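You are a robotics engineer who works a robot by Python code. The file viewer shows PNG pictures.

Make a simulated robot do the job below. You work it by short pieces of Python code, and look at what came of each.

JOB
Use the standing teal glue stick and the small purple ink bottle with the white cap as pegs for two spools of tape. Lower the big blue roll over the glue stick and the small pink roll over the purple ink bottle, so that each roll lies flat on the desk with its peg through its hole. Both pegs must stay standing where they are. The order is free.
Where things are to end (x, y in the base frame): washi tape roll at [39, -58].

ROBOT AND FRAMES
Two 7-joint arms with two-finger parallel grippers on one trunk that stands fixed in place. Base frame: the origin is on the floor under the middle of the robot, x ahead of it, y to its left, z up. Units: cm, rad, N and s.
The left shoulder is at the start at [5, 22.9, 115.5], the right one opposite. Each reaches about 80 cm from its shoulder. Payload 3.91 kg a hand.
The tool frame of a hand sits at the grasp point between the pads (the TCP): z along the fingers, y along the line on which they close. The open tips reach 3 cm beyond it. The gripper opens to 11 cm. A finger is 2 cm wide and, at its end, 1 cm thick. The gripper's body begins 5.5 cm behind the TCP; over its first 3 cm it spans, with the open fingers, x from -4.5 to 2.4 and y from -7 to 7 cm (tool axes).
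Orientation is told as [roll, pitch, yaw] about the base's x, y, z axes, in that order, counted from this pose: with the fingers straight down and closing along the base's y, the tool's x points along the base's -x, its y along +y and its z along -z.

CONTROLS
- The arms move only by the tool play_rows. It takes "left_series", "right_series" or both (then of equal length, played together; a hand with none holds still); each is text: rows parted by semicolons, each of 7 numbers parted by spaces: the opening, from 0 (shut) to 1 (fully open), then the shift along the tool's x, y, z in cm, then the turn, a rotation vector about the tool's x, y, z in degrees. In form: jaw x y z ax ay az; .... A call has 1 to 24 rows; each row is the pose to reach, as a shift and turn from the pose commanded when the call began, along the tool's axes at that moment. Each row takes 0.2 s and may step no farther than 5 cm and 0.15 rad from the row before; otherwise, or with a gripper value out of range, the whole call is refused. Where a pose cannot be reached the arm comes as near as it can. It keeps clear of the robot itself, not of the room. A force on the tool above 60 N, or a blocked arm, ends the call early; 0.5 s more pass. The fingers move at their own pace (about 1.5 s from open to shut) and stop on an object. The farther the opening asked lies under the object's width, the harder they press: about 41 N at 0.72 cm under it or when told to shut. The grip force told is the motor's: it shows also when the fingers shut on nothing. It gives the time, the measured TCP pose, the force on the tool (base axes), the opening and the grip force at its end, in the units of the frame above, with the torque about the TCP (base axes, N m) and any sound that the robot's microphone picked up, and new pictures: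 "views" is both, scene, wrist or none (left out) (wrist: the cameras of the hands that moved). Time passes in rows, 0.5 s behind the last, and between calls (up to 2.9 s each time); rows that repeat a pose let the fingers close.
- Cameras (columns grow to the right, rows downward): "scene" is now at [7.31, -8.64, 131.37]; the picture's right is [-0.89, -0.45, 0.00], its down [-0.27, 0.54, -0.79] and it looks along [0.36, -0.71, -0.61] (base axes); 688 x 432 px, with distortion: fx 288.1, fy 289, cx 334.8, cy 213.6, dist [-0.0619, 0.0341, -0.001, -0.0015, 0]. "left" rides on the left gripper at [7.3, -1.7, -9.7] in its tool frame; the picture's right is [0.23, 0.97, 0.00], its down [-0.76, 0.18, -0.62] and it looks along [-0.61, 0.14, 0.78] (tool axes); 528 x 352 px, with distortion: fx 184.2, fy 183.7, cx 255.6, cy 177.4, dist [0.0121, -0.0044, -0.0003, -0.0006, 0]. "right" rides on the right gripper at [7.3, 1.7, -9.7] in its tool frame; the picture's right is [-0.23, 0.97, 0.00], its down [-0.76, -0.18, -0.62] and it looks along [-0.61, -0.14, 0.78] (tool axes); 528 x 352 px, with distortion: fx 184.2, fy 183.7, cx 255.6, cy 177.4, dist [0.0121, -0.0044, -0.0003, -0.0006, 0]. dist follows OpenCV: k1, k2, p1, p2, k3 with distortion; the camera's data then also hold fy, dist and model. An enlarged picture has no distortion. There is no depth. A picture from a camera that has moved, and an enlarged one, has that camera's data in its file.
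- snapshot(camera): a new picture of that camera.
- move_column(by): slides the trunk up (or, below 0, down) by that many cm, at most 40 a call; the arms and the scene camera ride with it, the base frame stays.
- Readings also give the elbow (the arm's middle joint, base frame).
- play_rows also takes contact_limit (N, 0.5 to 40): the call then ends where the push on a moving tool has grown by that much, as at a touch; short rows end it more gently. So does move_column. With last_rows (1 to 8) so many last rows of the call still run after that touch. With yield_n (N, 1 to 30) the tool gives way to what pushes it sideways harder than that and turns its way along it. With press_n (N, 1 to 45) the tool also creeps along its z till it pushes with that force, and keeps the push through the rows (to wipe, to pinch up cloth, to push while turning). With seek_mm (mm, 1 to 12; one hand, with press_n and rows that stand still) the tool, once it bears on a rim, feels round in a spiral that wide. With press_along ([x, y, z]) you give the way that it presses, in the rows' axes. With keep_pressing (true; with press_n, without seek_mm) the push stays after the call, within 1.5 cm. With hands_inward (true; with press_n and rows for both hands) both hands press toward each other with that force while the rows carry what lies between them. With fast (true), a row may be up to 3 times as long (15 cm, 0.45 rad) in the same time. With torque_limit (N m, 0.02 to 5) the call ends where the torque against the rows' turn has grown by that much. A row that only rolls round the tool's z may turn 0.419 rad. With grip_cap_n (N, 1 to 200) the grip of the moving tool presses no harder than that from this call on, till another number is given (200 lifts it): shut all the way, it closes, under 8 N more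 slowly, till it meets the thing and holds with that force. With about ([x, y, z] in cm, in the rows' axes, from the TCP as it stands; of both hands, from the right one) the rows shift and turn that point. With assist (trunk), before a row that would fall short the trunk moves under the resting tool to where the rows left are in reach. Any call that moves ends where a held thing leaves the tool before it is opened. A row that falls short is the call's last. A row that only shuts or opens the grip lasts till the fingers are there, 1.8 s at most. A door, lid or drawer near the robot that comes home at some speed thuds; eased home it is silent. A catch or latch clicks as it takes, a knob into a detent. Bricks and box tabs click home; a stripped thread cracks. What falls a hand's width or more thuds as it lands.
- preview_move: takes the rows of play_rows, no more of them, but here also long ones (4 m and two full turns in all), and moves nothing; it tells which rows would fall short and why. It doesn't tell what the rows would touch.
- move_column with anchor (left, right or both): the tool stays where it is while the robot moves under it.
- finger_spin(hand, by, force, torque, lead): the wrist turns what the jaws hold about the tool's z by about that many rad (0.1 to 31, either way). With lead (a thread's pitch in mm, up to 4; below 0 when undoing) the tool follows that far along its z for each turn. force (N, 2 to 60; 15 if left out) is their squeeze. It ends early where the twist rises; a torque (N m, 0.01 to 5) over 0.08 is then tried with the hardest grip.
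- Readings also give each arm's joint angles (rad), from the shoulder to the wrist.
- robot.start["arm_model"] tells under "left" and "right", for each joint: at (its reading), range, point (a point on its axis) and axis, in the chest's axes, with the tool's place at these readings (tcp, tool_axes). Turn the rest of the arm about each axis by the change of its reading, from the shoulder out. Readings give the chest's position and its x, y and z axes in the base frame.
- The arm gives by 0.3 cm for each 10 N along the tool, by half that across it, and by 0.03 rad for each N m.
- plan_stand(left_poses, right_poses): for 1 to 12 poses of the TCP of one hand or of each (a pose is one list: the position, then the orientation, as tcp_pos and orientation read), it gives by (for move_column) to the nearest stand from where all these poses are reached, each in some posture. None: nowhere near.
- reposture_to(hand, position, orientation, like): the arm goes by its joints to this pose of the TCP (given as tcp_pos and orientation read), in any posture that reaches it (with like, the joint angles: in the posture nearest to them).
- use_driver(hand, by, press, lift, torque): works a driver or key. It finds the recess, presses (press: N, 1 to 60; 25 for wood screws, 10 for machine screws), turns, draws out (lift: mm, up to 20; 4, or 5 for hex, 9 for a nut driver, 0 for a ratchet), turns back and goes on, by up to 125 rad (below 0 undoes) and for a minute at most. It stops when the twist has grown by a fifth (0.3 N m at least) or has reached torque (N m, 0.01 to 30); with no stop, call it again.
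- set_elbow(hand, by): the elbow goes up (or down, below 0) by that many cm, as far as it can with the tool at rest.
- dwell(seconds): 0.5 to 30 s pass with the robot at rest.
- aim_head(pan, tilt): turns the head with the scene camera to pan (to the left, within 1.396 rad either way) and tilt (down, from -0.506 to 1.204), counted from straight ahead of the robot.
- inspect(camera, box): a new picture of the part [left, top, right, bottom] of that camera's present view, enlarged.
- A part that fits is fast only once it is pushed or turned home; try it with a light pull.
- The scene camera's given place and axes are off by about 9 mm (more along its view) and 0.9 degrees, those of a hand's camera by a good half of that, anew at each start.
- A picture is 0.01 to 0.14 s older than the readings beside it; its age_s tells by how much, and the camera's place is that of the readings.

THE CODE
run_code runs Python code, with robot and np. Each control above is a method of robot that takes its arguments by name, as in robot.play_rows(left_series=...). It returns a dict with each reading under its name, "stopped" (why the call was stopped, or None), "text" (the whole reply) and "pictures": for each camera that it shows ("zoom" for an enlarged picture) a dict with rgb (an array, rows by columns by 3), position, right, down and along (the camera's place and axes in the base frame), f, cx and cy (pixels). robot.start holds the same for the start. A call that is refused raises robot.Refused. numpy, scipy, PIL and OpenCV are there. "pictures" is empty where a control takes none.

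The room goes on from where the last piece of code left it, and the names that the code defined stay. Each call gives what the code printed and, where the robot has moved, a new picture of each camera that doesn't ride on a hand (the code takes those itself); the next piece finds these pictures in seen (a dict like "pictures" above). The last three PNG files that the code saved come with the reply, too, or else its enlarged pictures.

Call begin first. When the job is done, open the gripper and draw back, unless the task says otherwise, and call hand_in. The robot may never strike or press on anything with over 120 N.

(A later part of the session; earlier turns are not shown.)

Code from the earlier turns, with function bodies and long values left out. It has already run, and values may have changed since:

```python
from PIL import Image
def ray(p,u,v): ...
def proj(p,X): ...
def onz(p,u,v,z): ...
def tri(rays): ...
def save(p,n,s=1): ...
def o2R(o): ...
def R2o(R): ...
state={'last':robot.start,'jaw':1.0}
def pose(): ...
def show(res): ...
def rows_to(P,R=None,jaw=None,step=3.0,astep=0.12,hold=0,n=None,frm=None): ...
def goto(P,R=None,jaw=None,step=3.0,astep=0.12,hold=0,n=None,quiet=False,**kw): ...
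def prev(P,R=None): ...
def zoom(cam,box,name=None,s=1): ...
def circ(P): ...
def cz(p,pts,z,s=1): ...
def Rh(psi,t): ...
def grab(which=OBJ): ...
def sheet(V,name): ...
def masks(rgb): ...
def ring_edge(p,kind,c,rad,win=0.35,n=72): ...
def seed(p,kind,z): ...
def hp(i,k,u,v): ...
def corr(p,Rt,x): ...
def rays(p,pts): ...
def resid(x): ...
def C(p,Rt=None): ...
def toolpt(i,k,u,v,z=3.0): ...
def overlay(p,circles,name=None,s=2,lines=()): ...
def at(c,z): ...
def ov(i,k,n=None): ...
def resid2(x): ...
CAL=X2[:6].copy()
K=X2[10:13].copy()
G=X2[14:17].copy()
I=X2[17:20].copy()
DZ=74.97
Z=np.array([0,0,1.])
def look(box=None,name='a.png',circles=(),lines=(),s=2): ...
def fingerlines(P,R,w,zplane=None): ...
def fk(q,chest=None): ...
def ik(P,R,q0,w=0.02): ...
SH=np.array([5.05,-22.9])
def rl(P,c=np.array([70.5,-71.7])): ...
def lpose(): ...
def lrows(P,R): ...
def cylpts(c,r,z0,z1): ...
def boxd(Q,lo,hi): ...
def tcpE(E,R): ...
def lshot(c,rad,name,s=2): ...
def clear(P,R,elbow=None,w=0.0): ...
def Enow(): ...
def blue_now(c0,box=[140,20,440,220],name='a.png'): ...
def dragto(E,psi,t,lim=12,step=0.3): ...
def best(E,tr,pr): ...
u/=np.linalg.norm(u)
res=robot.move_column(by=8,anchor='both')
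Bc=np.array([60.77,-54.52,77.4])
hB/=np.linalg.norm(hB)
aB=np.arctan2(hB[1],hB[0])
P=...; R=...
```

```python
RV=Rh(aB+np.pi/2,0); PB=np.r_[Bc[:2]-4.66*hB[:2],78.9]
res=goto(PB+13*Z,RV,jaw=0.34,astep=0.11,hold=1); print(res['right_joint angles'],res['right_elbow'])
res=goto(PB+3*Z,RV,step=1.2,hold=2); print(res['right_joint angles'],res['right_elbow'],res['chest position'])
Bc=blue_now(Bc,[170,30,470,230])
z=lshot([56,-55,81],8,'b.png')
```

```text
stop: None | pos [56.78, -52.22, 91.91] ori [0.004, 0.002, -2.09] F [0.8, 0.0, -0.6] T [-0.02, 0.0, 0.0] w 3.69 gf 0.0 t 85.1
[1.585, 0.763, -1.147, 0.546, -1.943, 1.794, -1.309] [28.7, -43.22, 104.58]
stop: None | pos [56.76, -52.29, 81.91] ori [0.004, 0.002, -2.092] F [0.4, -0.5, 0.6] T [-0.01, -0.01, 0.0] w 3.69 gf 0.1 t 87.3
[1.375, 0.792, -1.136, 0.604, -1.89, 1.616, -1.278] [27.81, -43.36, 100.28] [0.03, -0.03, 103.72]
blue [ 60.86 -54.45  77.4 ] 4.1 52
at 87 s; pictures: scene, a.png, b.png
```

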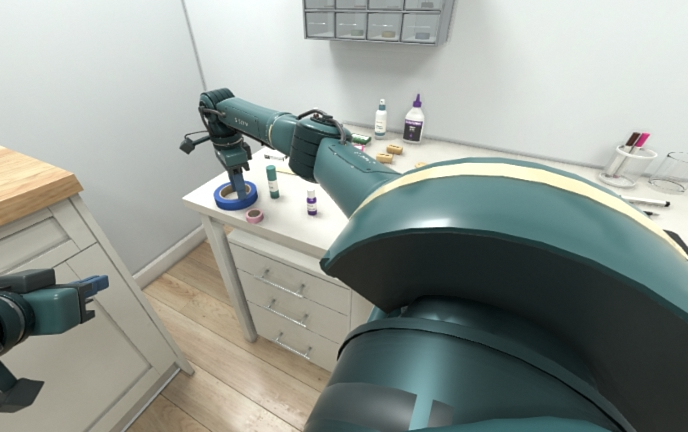

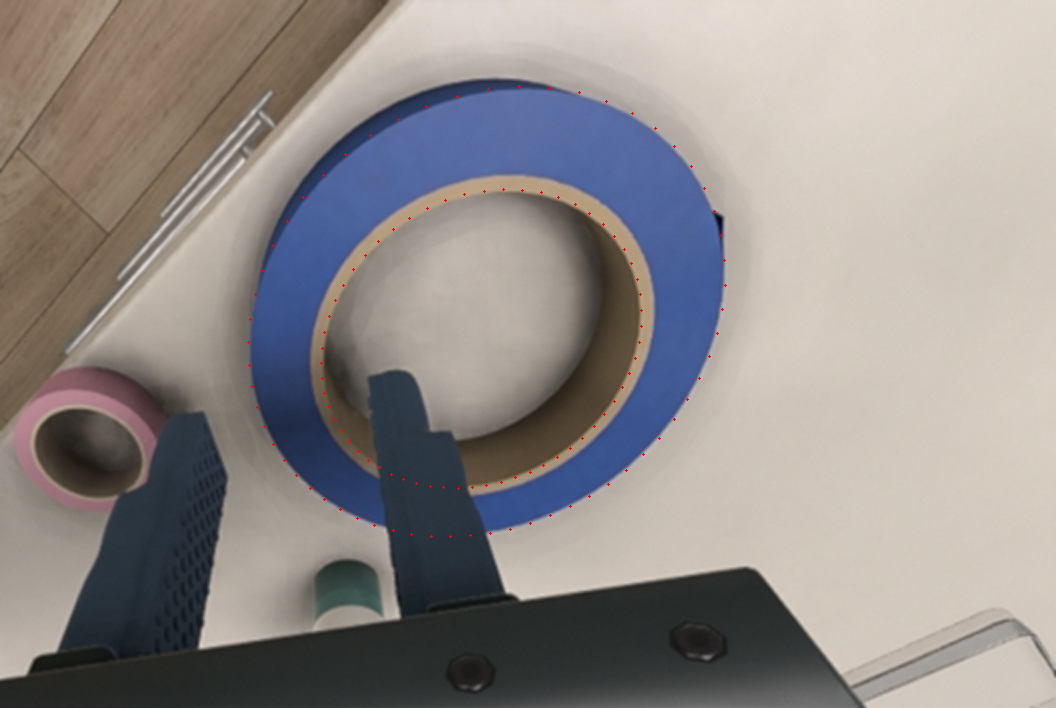

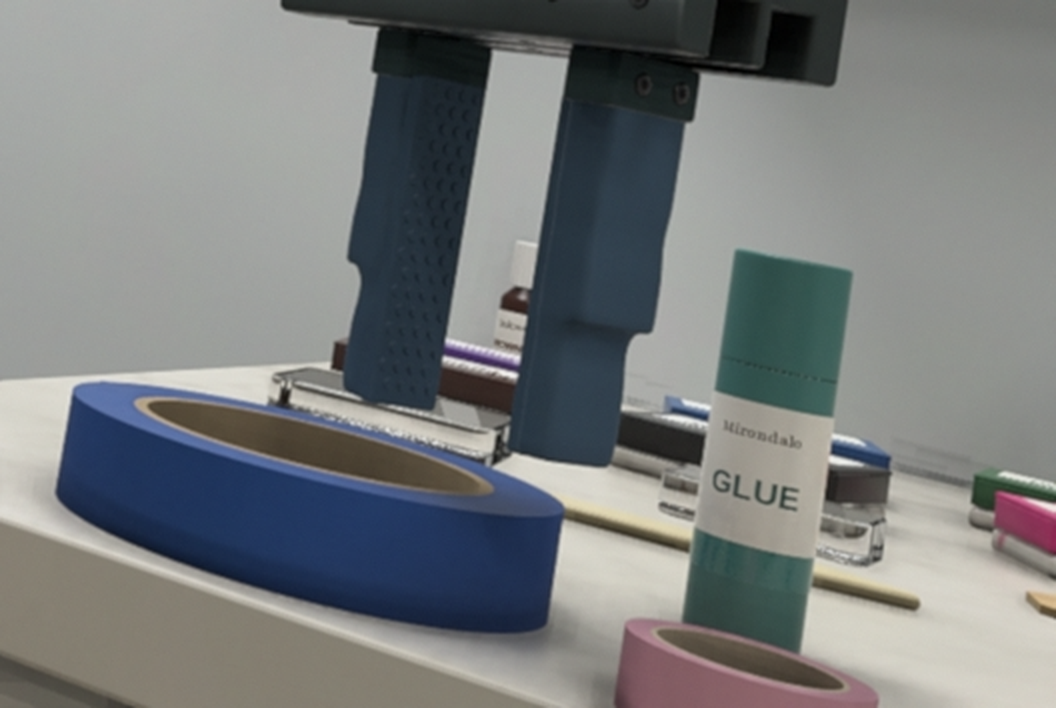

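```python
PB=np.r_[np.array([60.83,-54.47])-4.66*hB[:2],78.9]
res=goto(PB,RV,step=0.5,hold=2,contact_limit=4)
z=lshot([56,-55,80.5],7,'b.png')
print(z['position'])
P,R=pose()
rail=np.array([[2.4,7,-5.5],[2.4,-7,-5.5],[-2.4,-7,-5.5],[-2.4,7,-5.5],[2.4,7,-5.5]])@R.T+P
im=overlay(z,[(G,1.18),(at(G,DZ),1.18),(Bc,5.62),(K,2.1)],None,2,[rail]+fingerlines(P,R,res['right_grip_width']))
Image.fromarray(im).rotate(180).save('b.png')
Bc=blue_now(Bc,[170,10,500,230])
```

```text
stop: None | pos [56.73, -52.15, 78.81] ori [0.004, 0.002, -2.09] F [0.3, -0.1, 0.5] T [0.02, 0.01, 0.0] w 3.69 gf 0.2 t 89.3
[45.5  -6.27 84.08]
blue [ 60.77 -54.48  77.4 ] 4.16 52
at 89 s; pictures: scene, b.png, a.png
```

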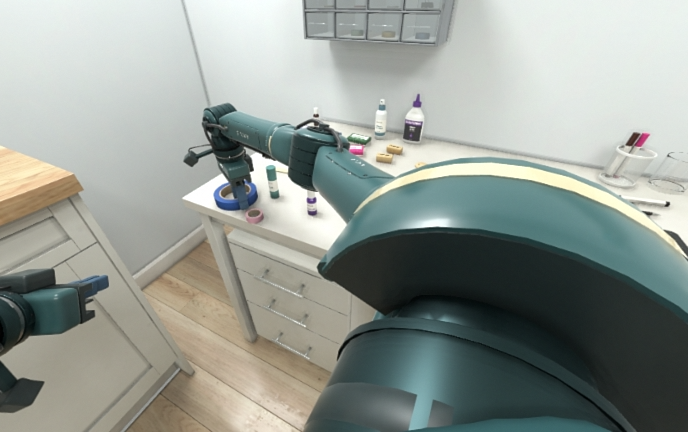

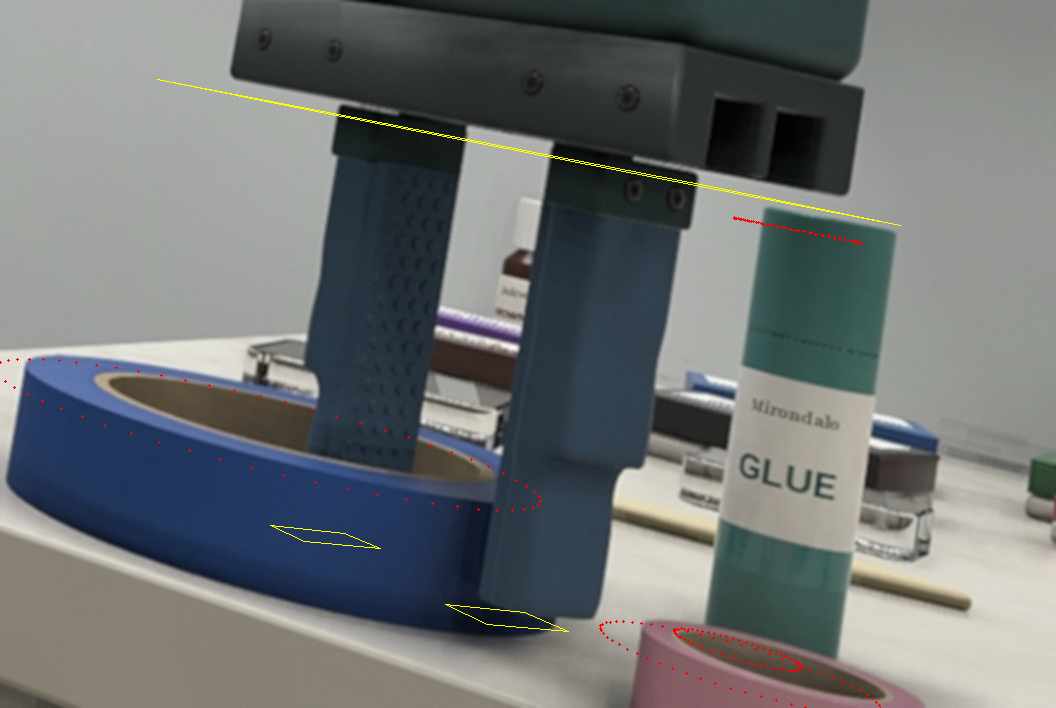

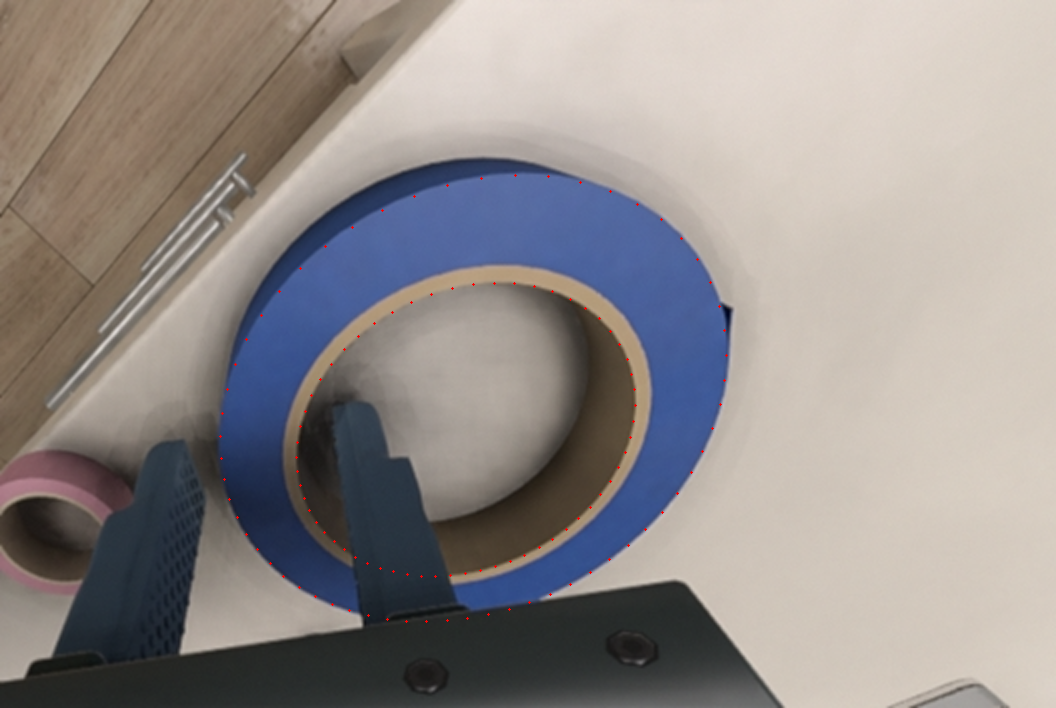

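```python
def extra(res): 
    ex=[l for l in res['text'].split('\n') if any(w in l for w in('reach','sound','thud','click','heard','stopped'))]
    if ex: print(ex)
res=goto(PB,RV,jaw=0.0,hold=7,grip_cap_n=45); extra(res)
Bc=blue_now(Bc,[170,10,500,230]); offB=Bc-pose()[0]; print(offB)
for d in ([0,0,1.0],[-1.2,-0.8,1.0],[0.3,0.3,1.0],[0,0,1.0]):
    res=goto(PB+np.array(d),RV,step=0.5,hold=1); extra(res)
    if res['stopped']: break
res=robot.dwell(seconds=4); state['last']=res; show(res); extra(res)
Bn=blue_now(pose()[0]+offB,[170,10,500,230]); print(Bn-pose()[0])
z=lshot([56,-55,80.5],8,'b.png')
```

```text
stop: None | pos [56.72, -52.15, 78.8] ori [0.004, 0.002, -2.09] F [0.6, -0.2, 0.2] T [0.0, 0.04, 0.01] w 1.74 gf 40.9 t 91.5
blue [ 60.75 -54.42  77.4 ] 4.16 55
[ 4.03 -2.27 -1.4 ]
stop: None | pos [56.76, -52.02, 80.07] ori [0.002, 0.002, -2.09] F [0.2, 0.6, -1.2] T [0.05, 0.04, 0.0] w 1.74 gf 40.9 t 92.6
stop: None | pos [55.67, -53.0, 80.04] ori [0.004, 0.002, -2.09] F [-0.5, 0.0, -1.0] T [0.03, 0.03, 0.04] w 1.74 gf 41.0 t 93.7
stop: None | pos [57.11, -51.82, 80.03] ori [0.004, 0.002, -2.09] F [0.1, -0.2, -1.3] T [0.02, 0.05, -0.01] w 1.74 gf 40.7 t 94.9
stop: None | pos [56.81, -52.08, 79.88] ori [0.004, 0.002, -2.09] F [0.1, -0.2, -0.8] T [0.05, 0.04, -0.01] w 1.74 gf 41.3 t 95.6
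stop: None | pos [56.82, -52.07, 79.87] ori [0.004, 0.002, -2.09] F [0.0, -0.1, -0.8] T [0.03, 0.02, 0.01] w 1.74 gf 41.6 t 99.6
blue [ 60.98 -54.47  78.47] 4.14 56
[ 4.16 -2.4  -1.4 ]
at 100 s; pictures: scene, a.png, b.png
```

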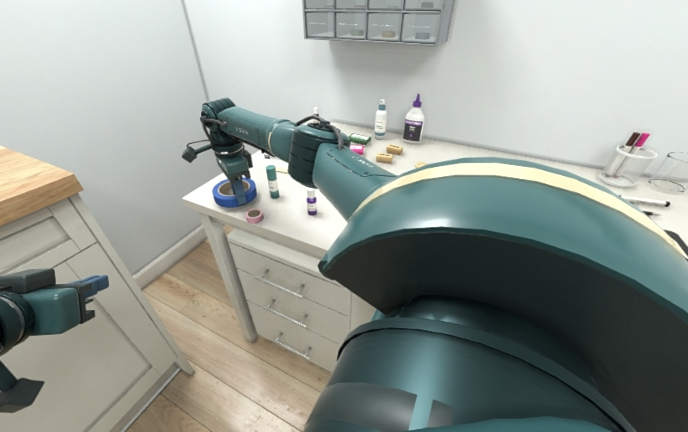

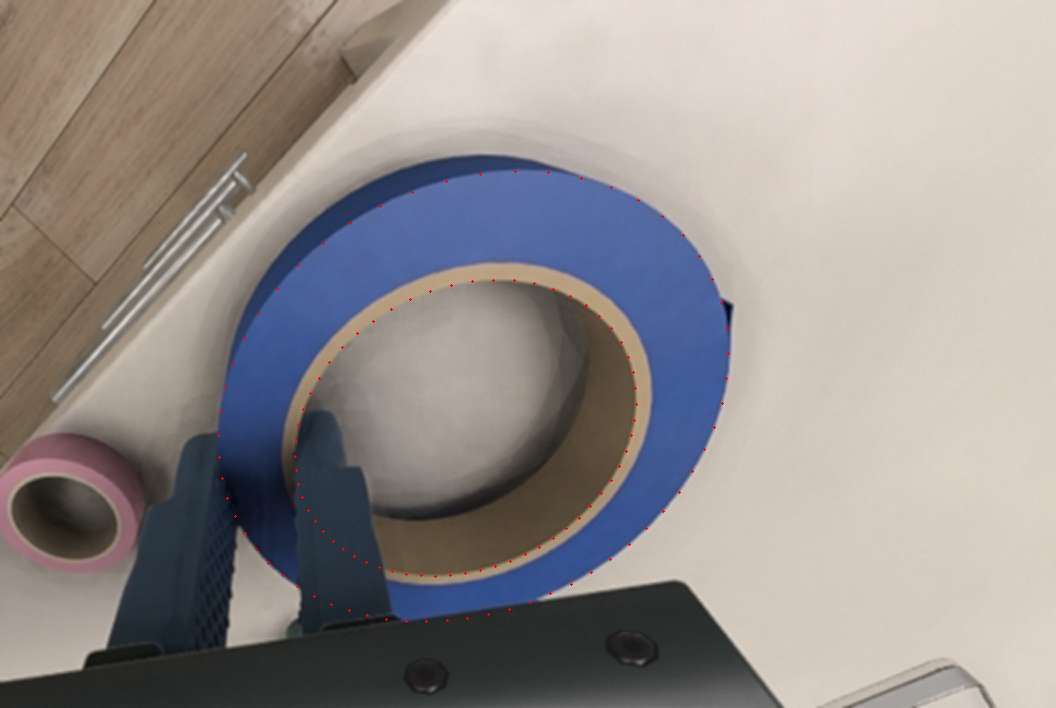

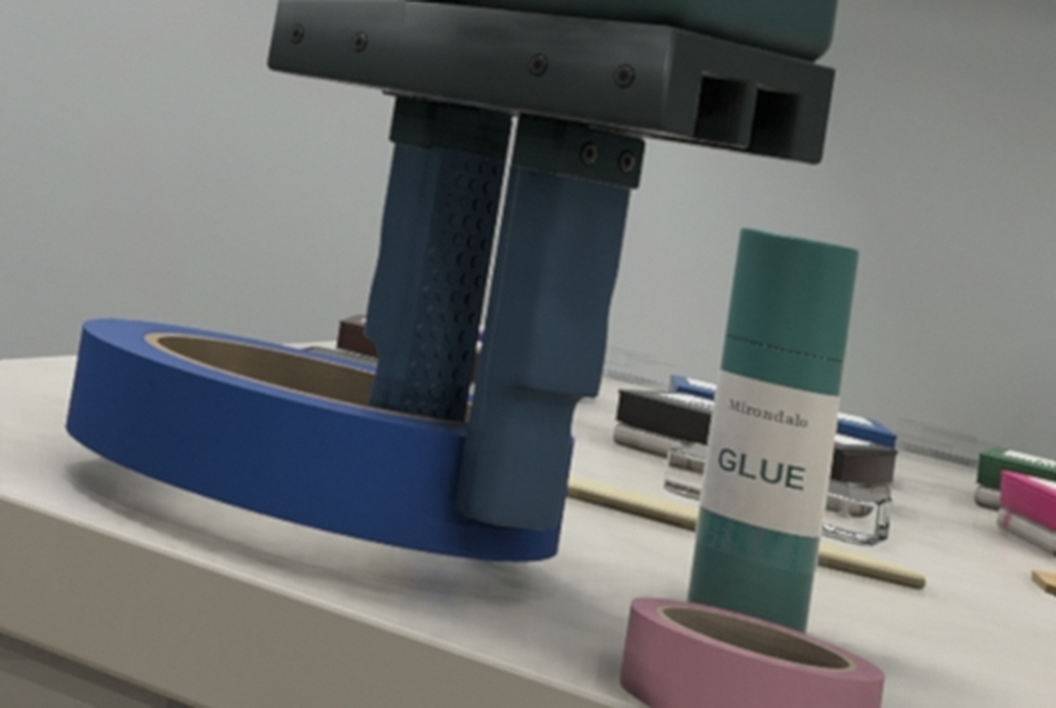

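```python
offB=np.array([4.08,-2.31,-1.4])
res=goto(PB+10.4*Z,RV,step=0.6,hold=2); extra(res)
Bn=blue_now(pose()[0]+offB,[170,10,500,230]); print(Bn-pose()[0])
z=lshot([56,-56,84],9,'b.png')
PG=np.r_[G[:2]-0.8*hB[:2]-offB[:2],78.85]; print(PG); prev(PG+10.4*Z,RV)
```

```text
stop: None | pos [56.85, -52.24, 89.48] ori [0.004, 0.002, -2.09] F [0.2, 0.4, -1.2] T [0.03, 0.0, -0.01] w 1.74 gf 41.3 t 103.3
blue [ 61.02 -54.19  88.08] 4.02 56
[ 4.17 -1.95 -1.4 ]
[ 47.32 -57.28  78.85]
every row is in reach
at 103 s; pictures: scene, a.png, b.png
```

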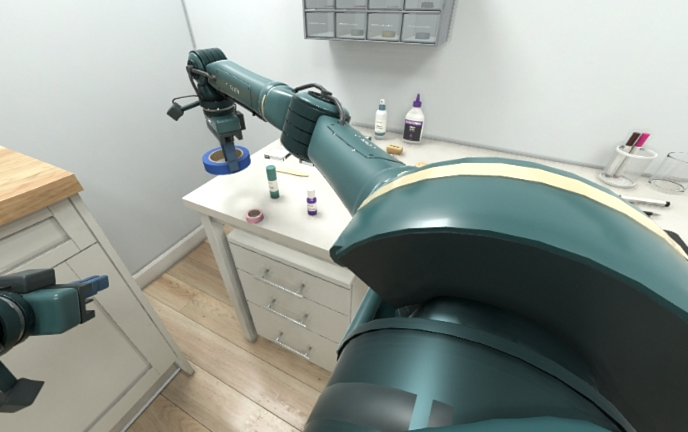

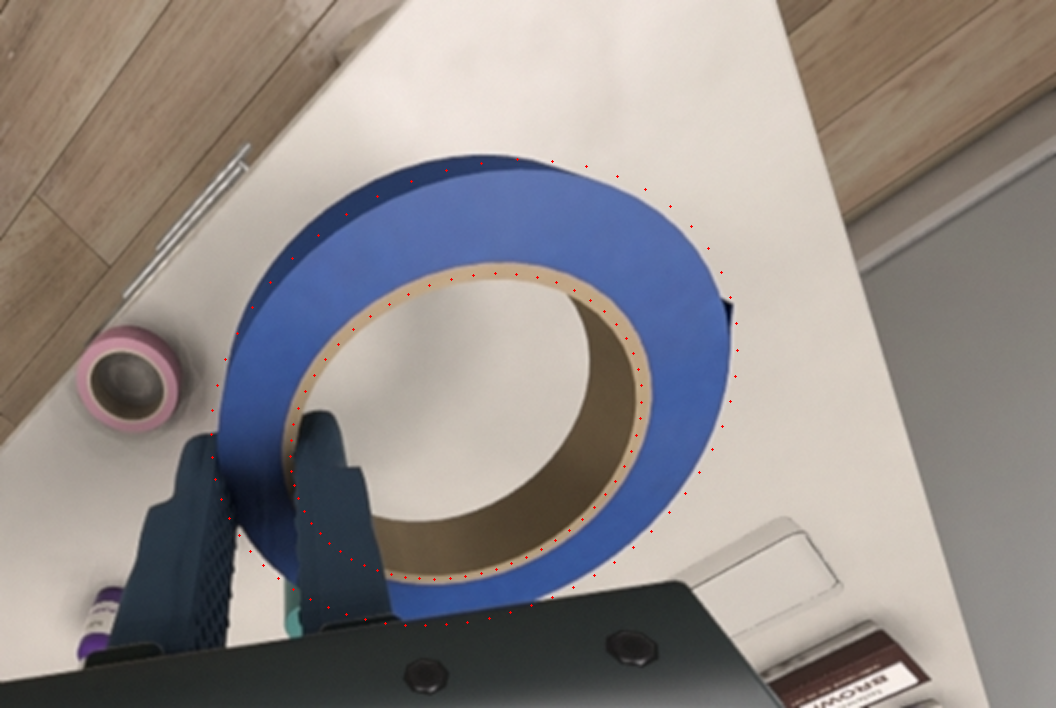

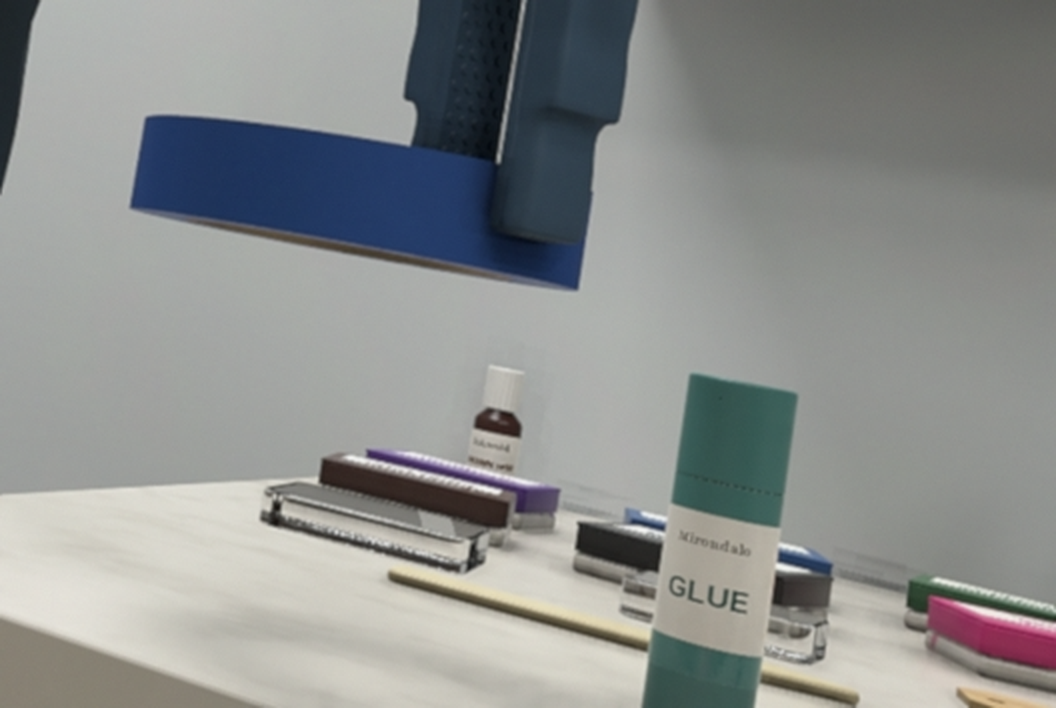

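```python
res=goto(PG+10.4*Z,RV,step=0.55,hold=2); extra(res); print(res['right_elbow'])
q=C(zoom('right',[170,10,500,230]))
camoff=RV@(np.array([7.3,1.7,-9.7])+CAL[:3]); Pq=q['position']-camoff; print('tcp from picture',Pq)
Bn=Pq+offB
overlay(q,[(Bn,3.83),(Bn-2.4*Z,3.83),(G,1.18,(255,255,0)),(at(G,DZ),1.18,(255,255,0))],'a.png')
z=lshot([51,-59,84],9,'b.png')
S=zoom('scene',[205,115,345,203],'c.png',1.4)
```

```text
stop: None | pos [47.14, -57.34, 89.37] ori [0.004, 0.002, -2.09] F [-0.4, 0.5, -1.2] T [0.01, 0.04, -0.01] w 1.74 gf 40.8 t 108.1
[18.56, -50.76, 102.02]
tcp from picture [ 47.32 -57.23  89.2 ]
at 108 s; pictures: scene, a.png, b.png, c.png
```

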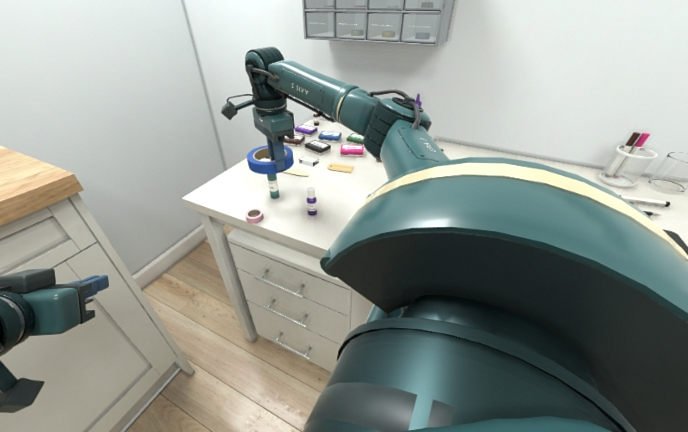

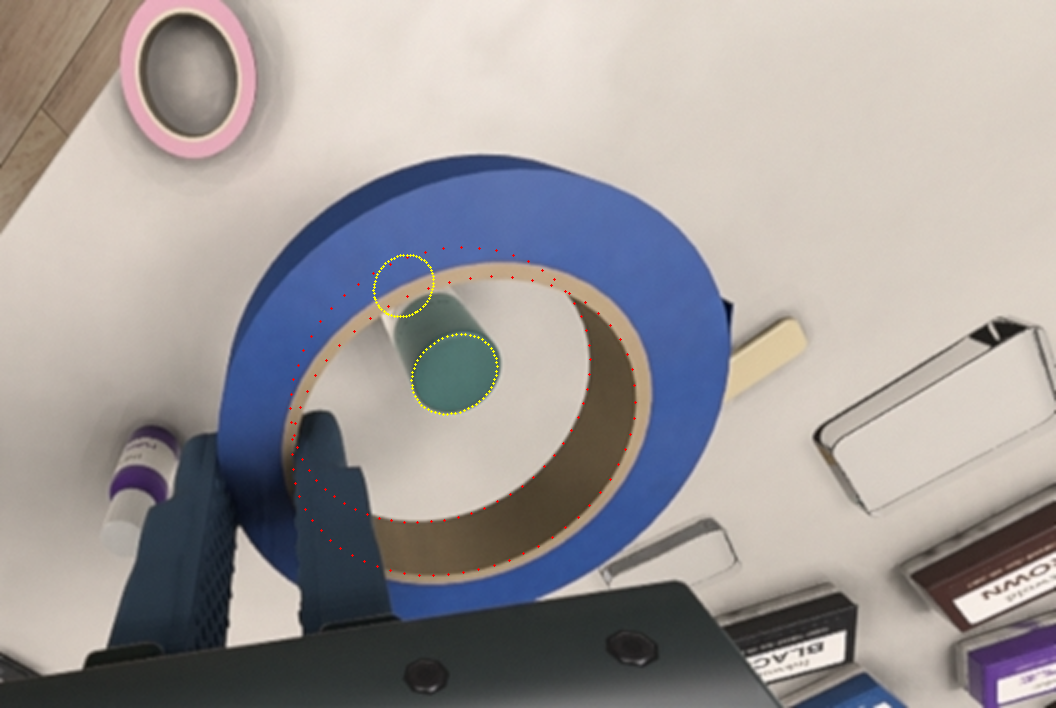

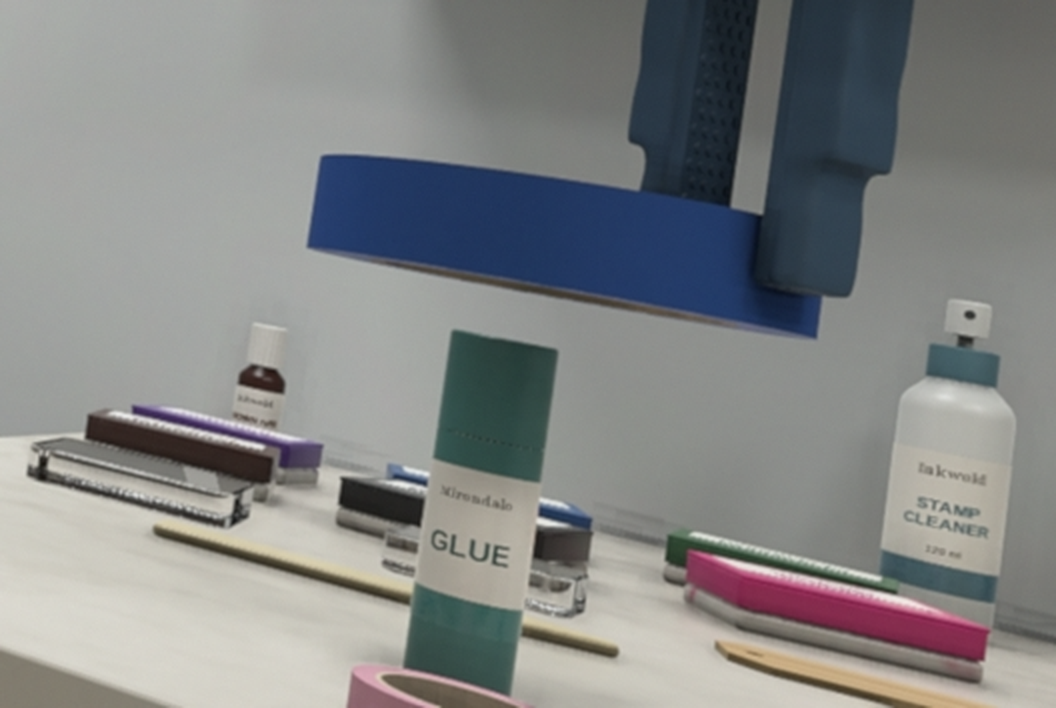

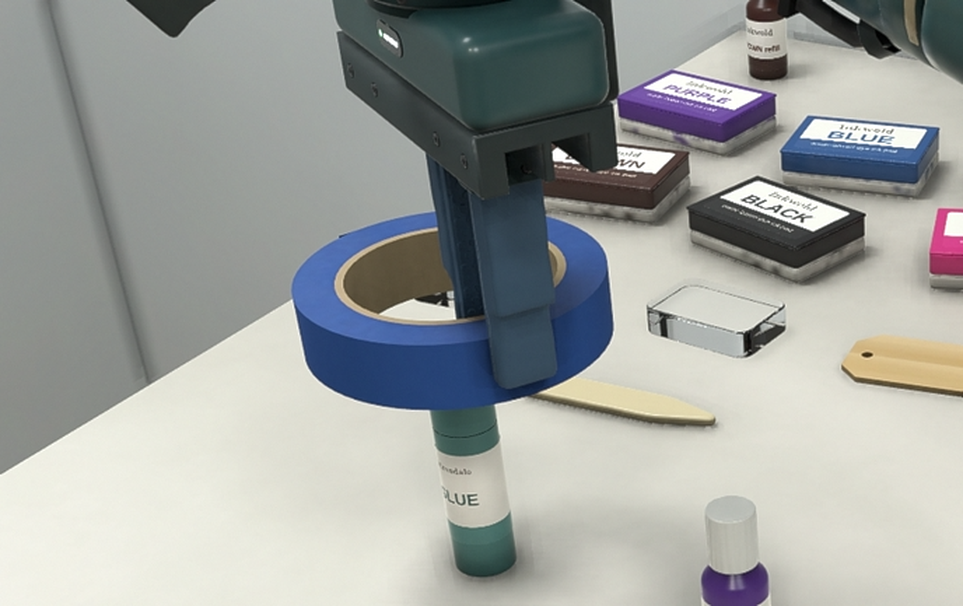

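```python
res=goto(PG+1.2*Z,RV,step=0.5,hold=2,contact_limit=3); extra(res); print(res['right_elbow'])
q=C(zoom('right',[170,10,500,230])); Pq=q['position']-camoff; print('tcp from picture',Pq); Bn=Pq+offB
overlay(q,[(Bn,3.83),(at(G,DZ),1.18,(255,255,0))],'a.png')
z=lshot([50,-59,80.5],7,'b.png')
```

```text
stop: None | pos [47.46, -57.3, 80.13] ori [0.004, 0.002, -2.09] F [0.5, -0.2, -0.6] T [-0.01, 0.03, 0.02] w 1.74 gf 41.1 t 112.5
[17.91, -50.82, 99.53]
tcp from picture [ 47.42 -57.22  79.91]
at 113 s; pictures: scene, a.png, b.png
```

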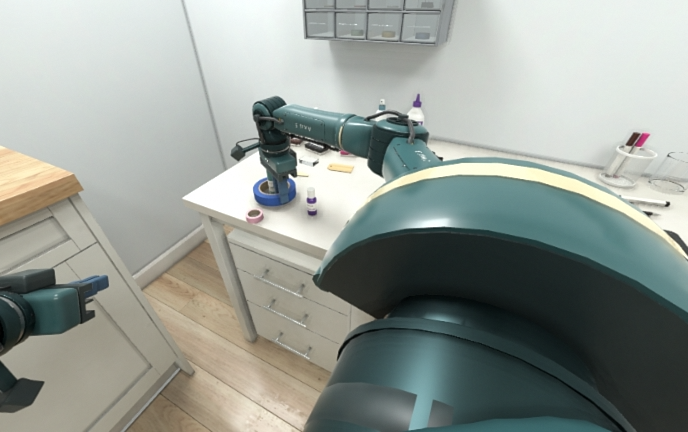

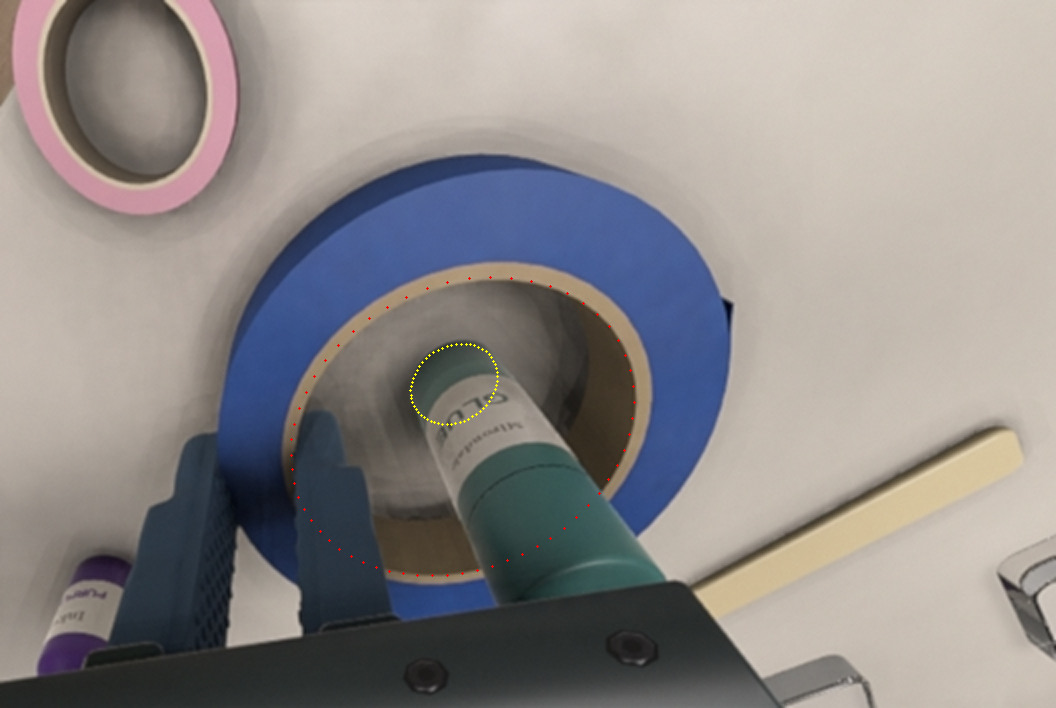

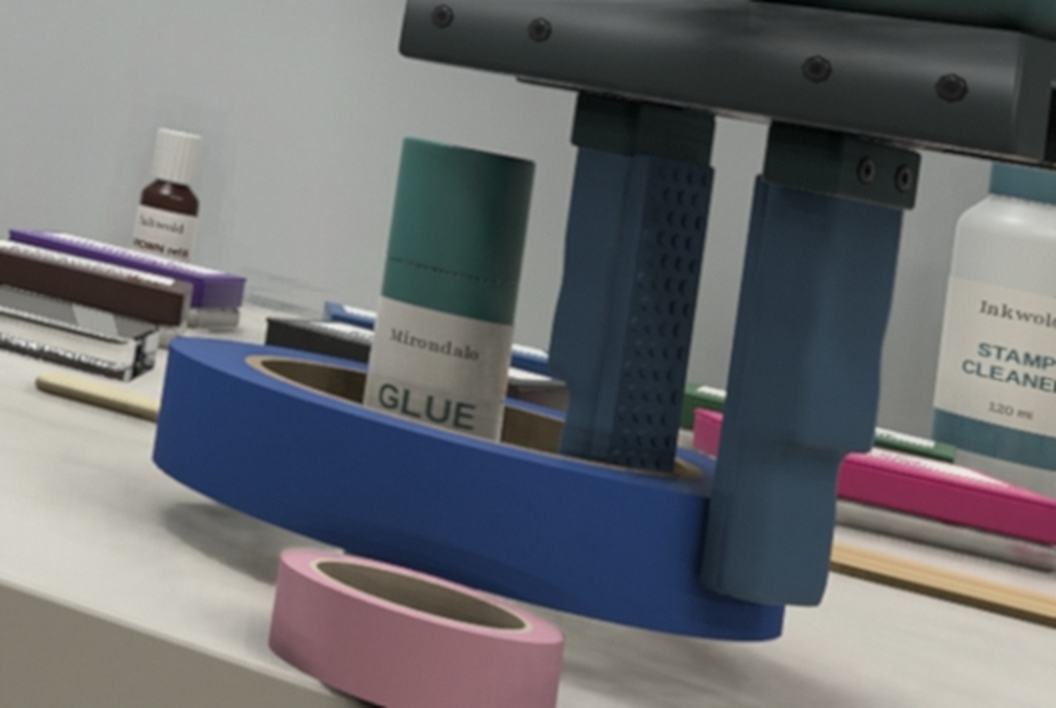

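```python
res=goto(PG+0.0*Z,RV,step=0.1,hold=3,contact_limit=2.5); extra(res)
res=robot.dwell(seconds=1); state['last']=res; show(res)
z=lshot([50,-59,80.5],7,'b.png')
```

```text
stop: None | pos [47.44, -57.28, 78.97] ori [0.004, 0.002, -2.09] F [-0.2, -0.6, -1.6] T [0.04, 0.07, -0.03] w 1.74 gf 40.6 t 115.9
stop: None | pos [47.44, -57.28, 78.97] ori [0.004, 0.002, -2.09] F [-0.4, 0.3, -0.5] T [0.03, 0.02, 0.0] w 1.74 gf 41.0 t 116.9
at 117 s; pictures: scene, b.png
```

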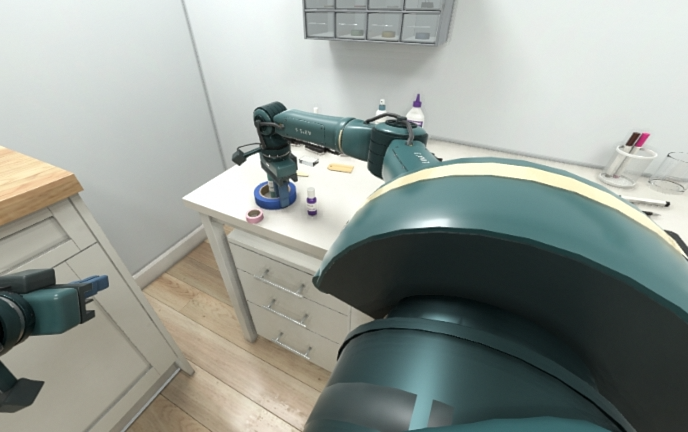

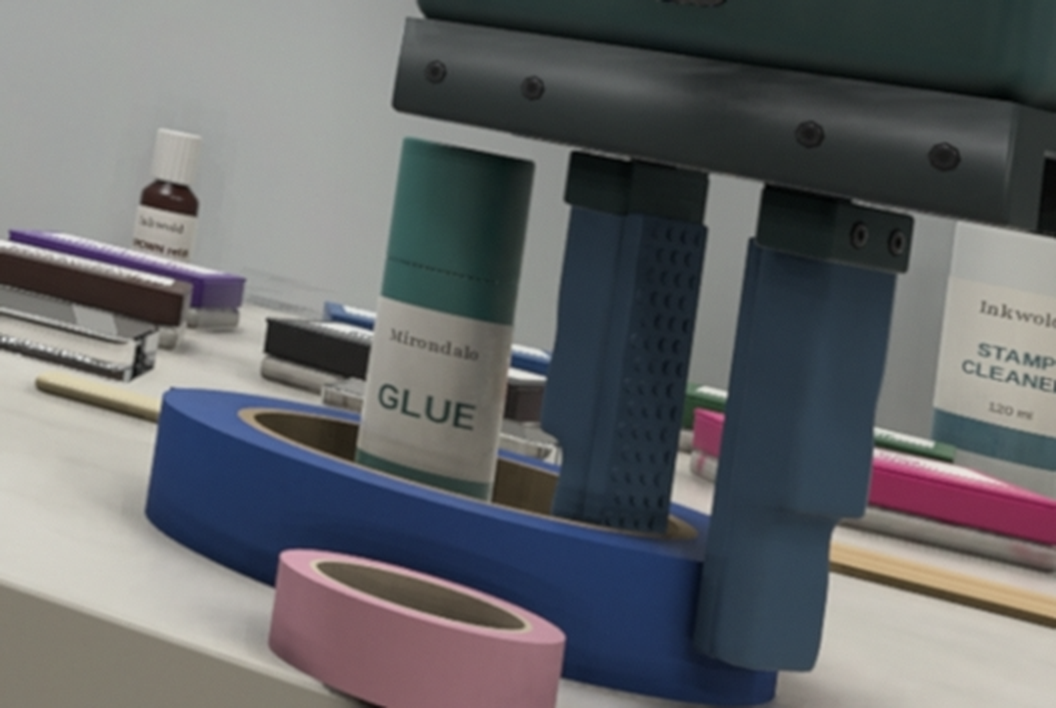

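```python
res=goto(PG-0.15*Z,RV,step=0.05,hold=3,contact_limit=2.5); extra(res)
P=state['cmd'][0]
res=goto(P,RV,jaw=0.265,hold=4); extra(res)
z=lshot([50,-59,80.5],7,'b.png')
q=C(zoom('right',[170,10,500,230])); overlay(q,[(at(G,DZ),1.18,(255,255,0))],'a.png');
```

```text
stop: stopped in row 4 (right hand): the force on the tool changed by as much as was asked; the commanded pose now lies on the row's line, as far along as the tool got | pos [47.44, -57.27, 78.97] ori [0.002, 0.002, -2.09] F [0.3, -0.5, -0.1] T [0.06, 0.05, -0.02] w 1.74 gf 41.4 t 118.1
["stopped in row 4 (right hand): the force on the tool changed by as much as was asked; the commanded pose now lies on the row's line, as far along as the tool got"]
stop: None | pos [47.44, -57.26, 78.97] ori [0.004, 0.002, -2.09] F [0.0, -0.7, -0.3] T [-0.02, -0.01, 0.0] w 2.96 gf 0.1 t 119.2
at 119 s; pictures: scene, b.png, a.png
```

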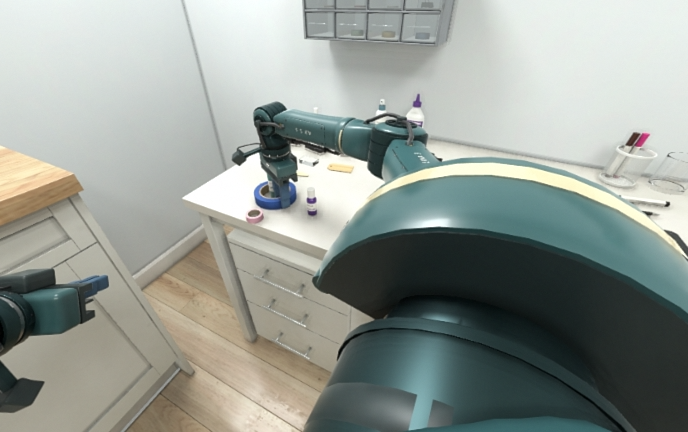

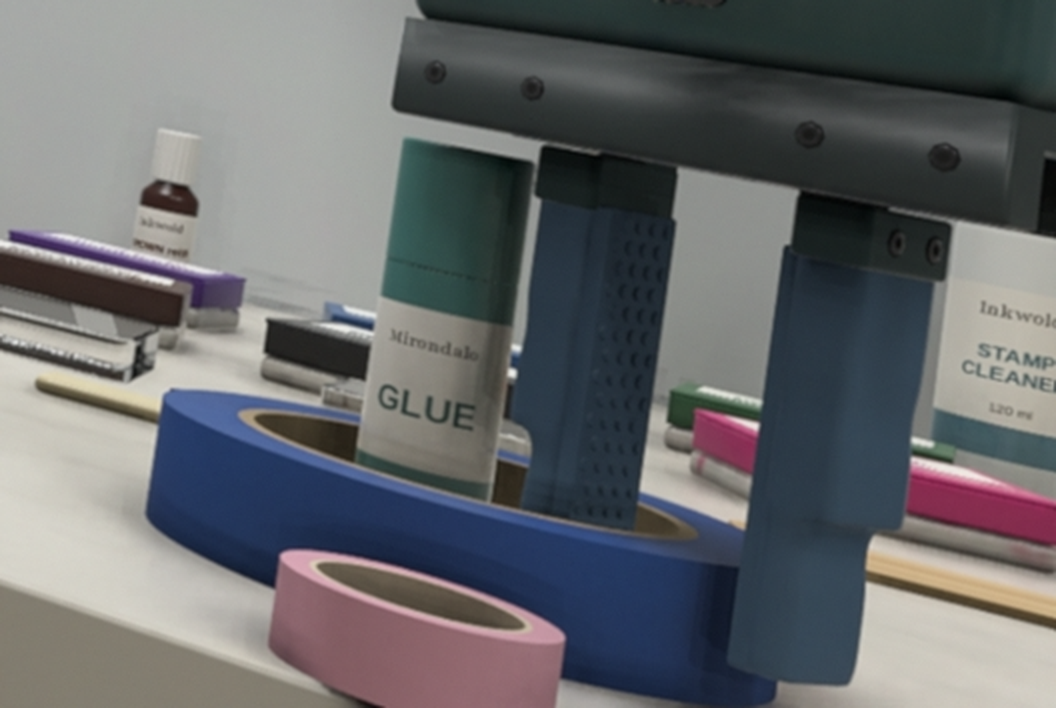

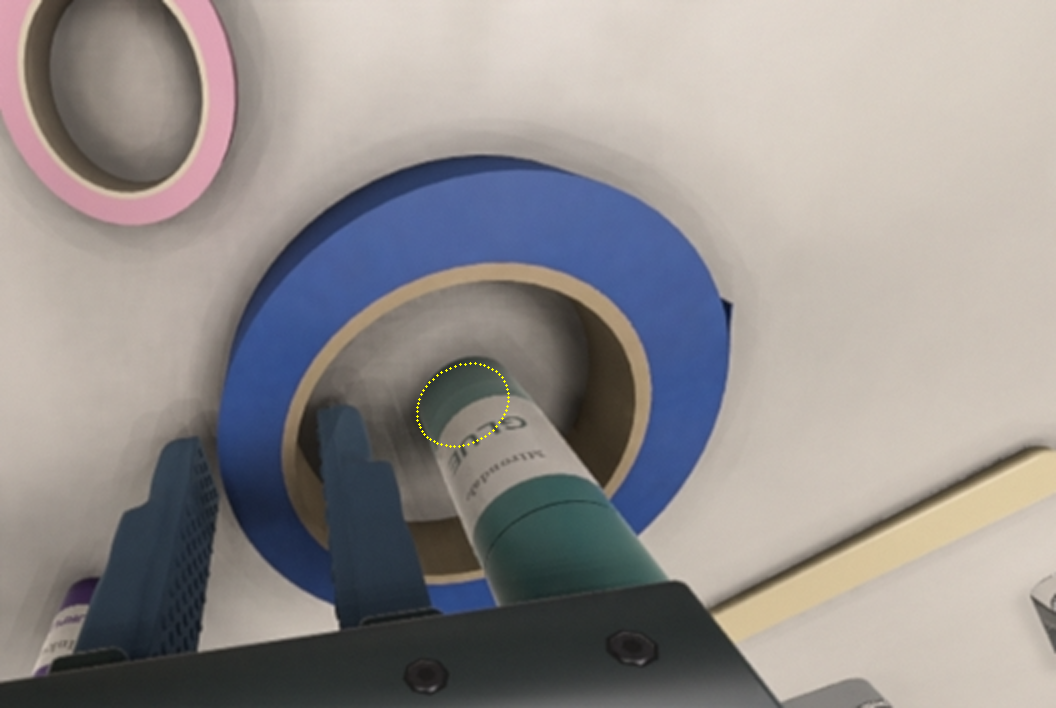

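```python
P=state['cmd'][0]
res=goto(P-0.12*hB+2.5*Z,RV,step=0.4,contact_limit=3); extra(res)
assert not res['stopped']
res=goto(P-0.12*hB+11*Z,RV,step=1.2,hold=1); extra(res)
PK=np.r_[K[:2],78.3]
print(clear(PK,RV,None,5.8),clear(np.r_[I[:2],78.3],RV,None,5.4))
res=goto(PK+11.5*Z,RV,jaw=0.53,step=1.2,hold=1); extra(res)
res=goto(PK+3*Z,RV,step=1.2,hold=2); extra(res); print(res['right_joint angles'],res['right_elbow'])
def pink_now(c0,name='a.png',box=[180,60,360,180],more=()):
    q=C(zoom('right',box)); c=np.array(c0,float)
    for it in range(2):
        pts=ring_edge(q,'pink',c,1.655,0.35)
        if len(pts)>10: cc=cz(q,pts,c[2]); c[:2]=cc[0]
    Pq=q['position']-camoff
    print('pink',c,round(cc[1],3),len(pts),'tcp',Pq,'rel tool',RV.T@(c-Pq))
    overlay(q,[(c,2.1),(c,1.53)]+list(more),name); return c,Pq,q
Kc,Pq,q=pink_now(K)
z=lshot([49,-53,79],6,'b.png')
```

```text
stop: None | pos [47.28, -57.34, 81.41] ori [0.004, 0.002, -2.09] F [0.8, 0.6, 0.5] T [0.02, 0.01, 0.01] w 2.96 gf 0.0 t 121.0
stop: None | pos [47.26, -57.19, 90.04] ori [0.004, 0.002, -2.09] F [-0.5, 0.1, 1.3] T [0.01, 0.02, 0.01] w 2.96 gf 0.1 t 123.0
{'glue': ('block', 4.2), 'ink': ('block', 8.2)} {'glue': ('body', 4.5), 'ink': ('fing', 1.5)}
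stop: None | pos [50.71, -49.76, 89.89] ori [0.004, 0.002, -2.092] F [0.1, -0.7, -0.4] T [0.0, 0.0, -0.03] w 5.83 gf 0.0 t 124.8
stop: None | pos [50.73, -49.84, 81.06] ori [0.004, 0.002, -2.09] F [-0.9, -0.4, 0.5] T [-0.02, 0.02, -0.01] w 5.83 gf 0.0 t 126.9
[1.21, 1.075, -1.108, 1.169, -1.782, 1.627, -1.004] [20.67, -49.09, 98.65]
pink [ 50.87 -49.93  76.43] 1.659 37 tcp [ 50.76 -49.82  81.19] rel tool [-0.04  0.15  4.76]
at 127 s; pictures: scene, a.png, b.png
```

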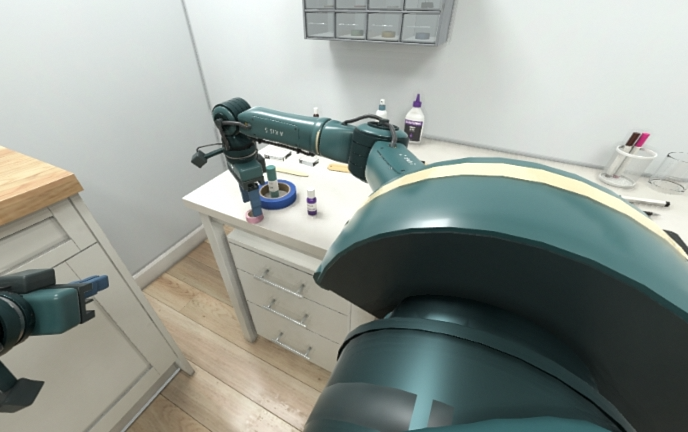

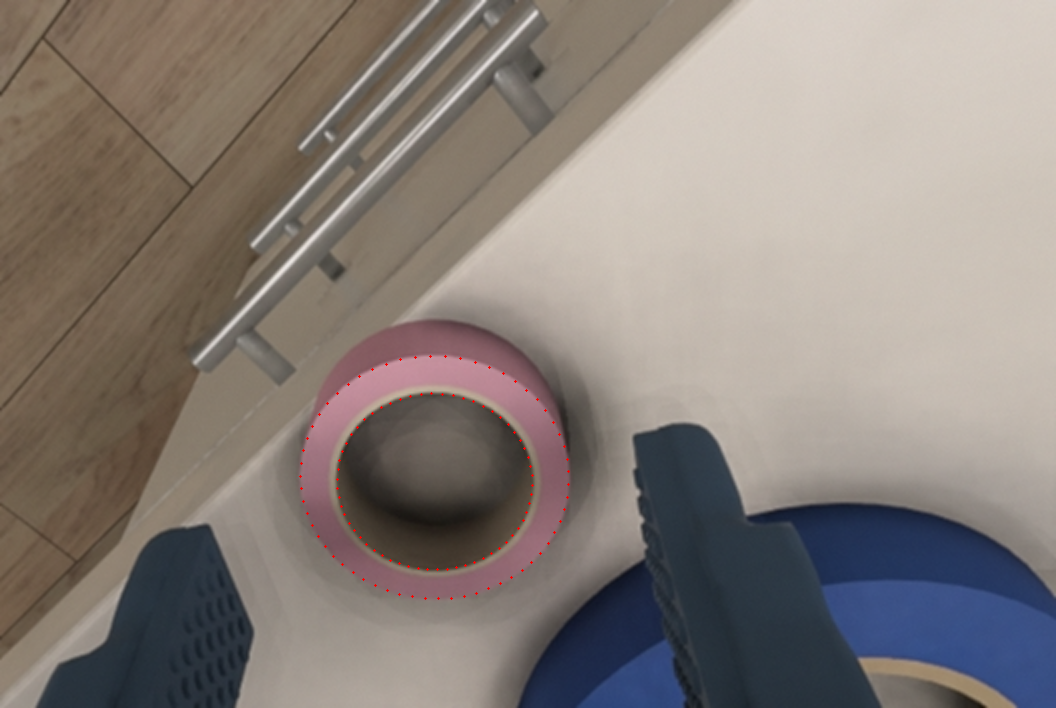

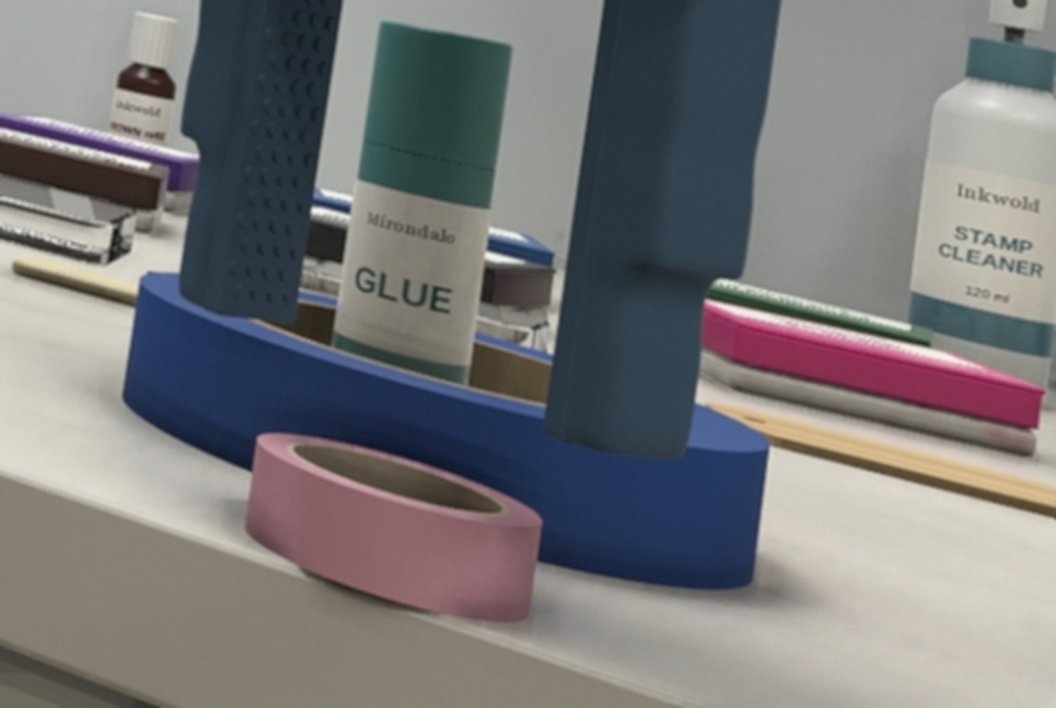

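```python
PK=PK+RV@np.array([-0.04,0.2,0])
res=goto(PK,RV,step=0.35,hold=2,contact_limit=3); extra(res)
Kc,Pq,q=pink_now(Kc,box=[170,80,350,200])
z=lshot([49,-53,78],5,'b.png')
```

```text
stop: None | pos [50.92, -49.9, 78.47] ori [0.004, 0.002, -2.09] F [0.2, -0.3, -0.5] T [0.01, 0.02, -0.01] w 5.83 gf 0.1 t 129.4
pink [ 50.96 -49.7   76.43] 1.641 22 tcp [ 50.97 -49.79  78.12] rel tool [ 0.07 -0.05  1.69]
at 129 s; pictures: scene, a.png, b.png
```

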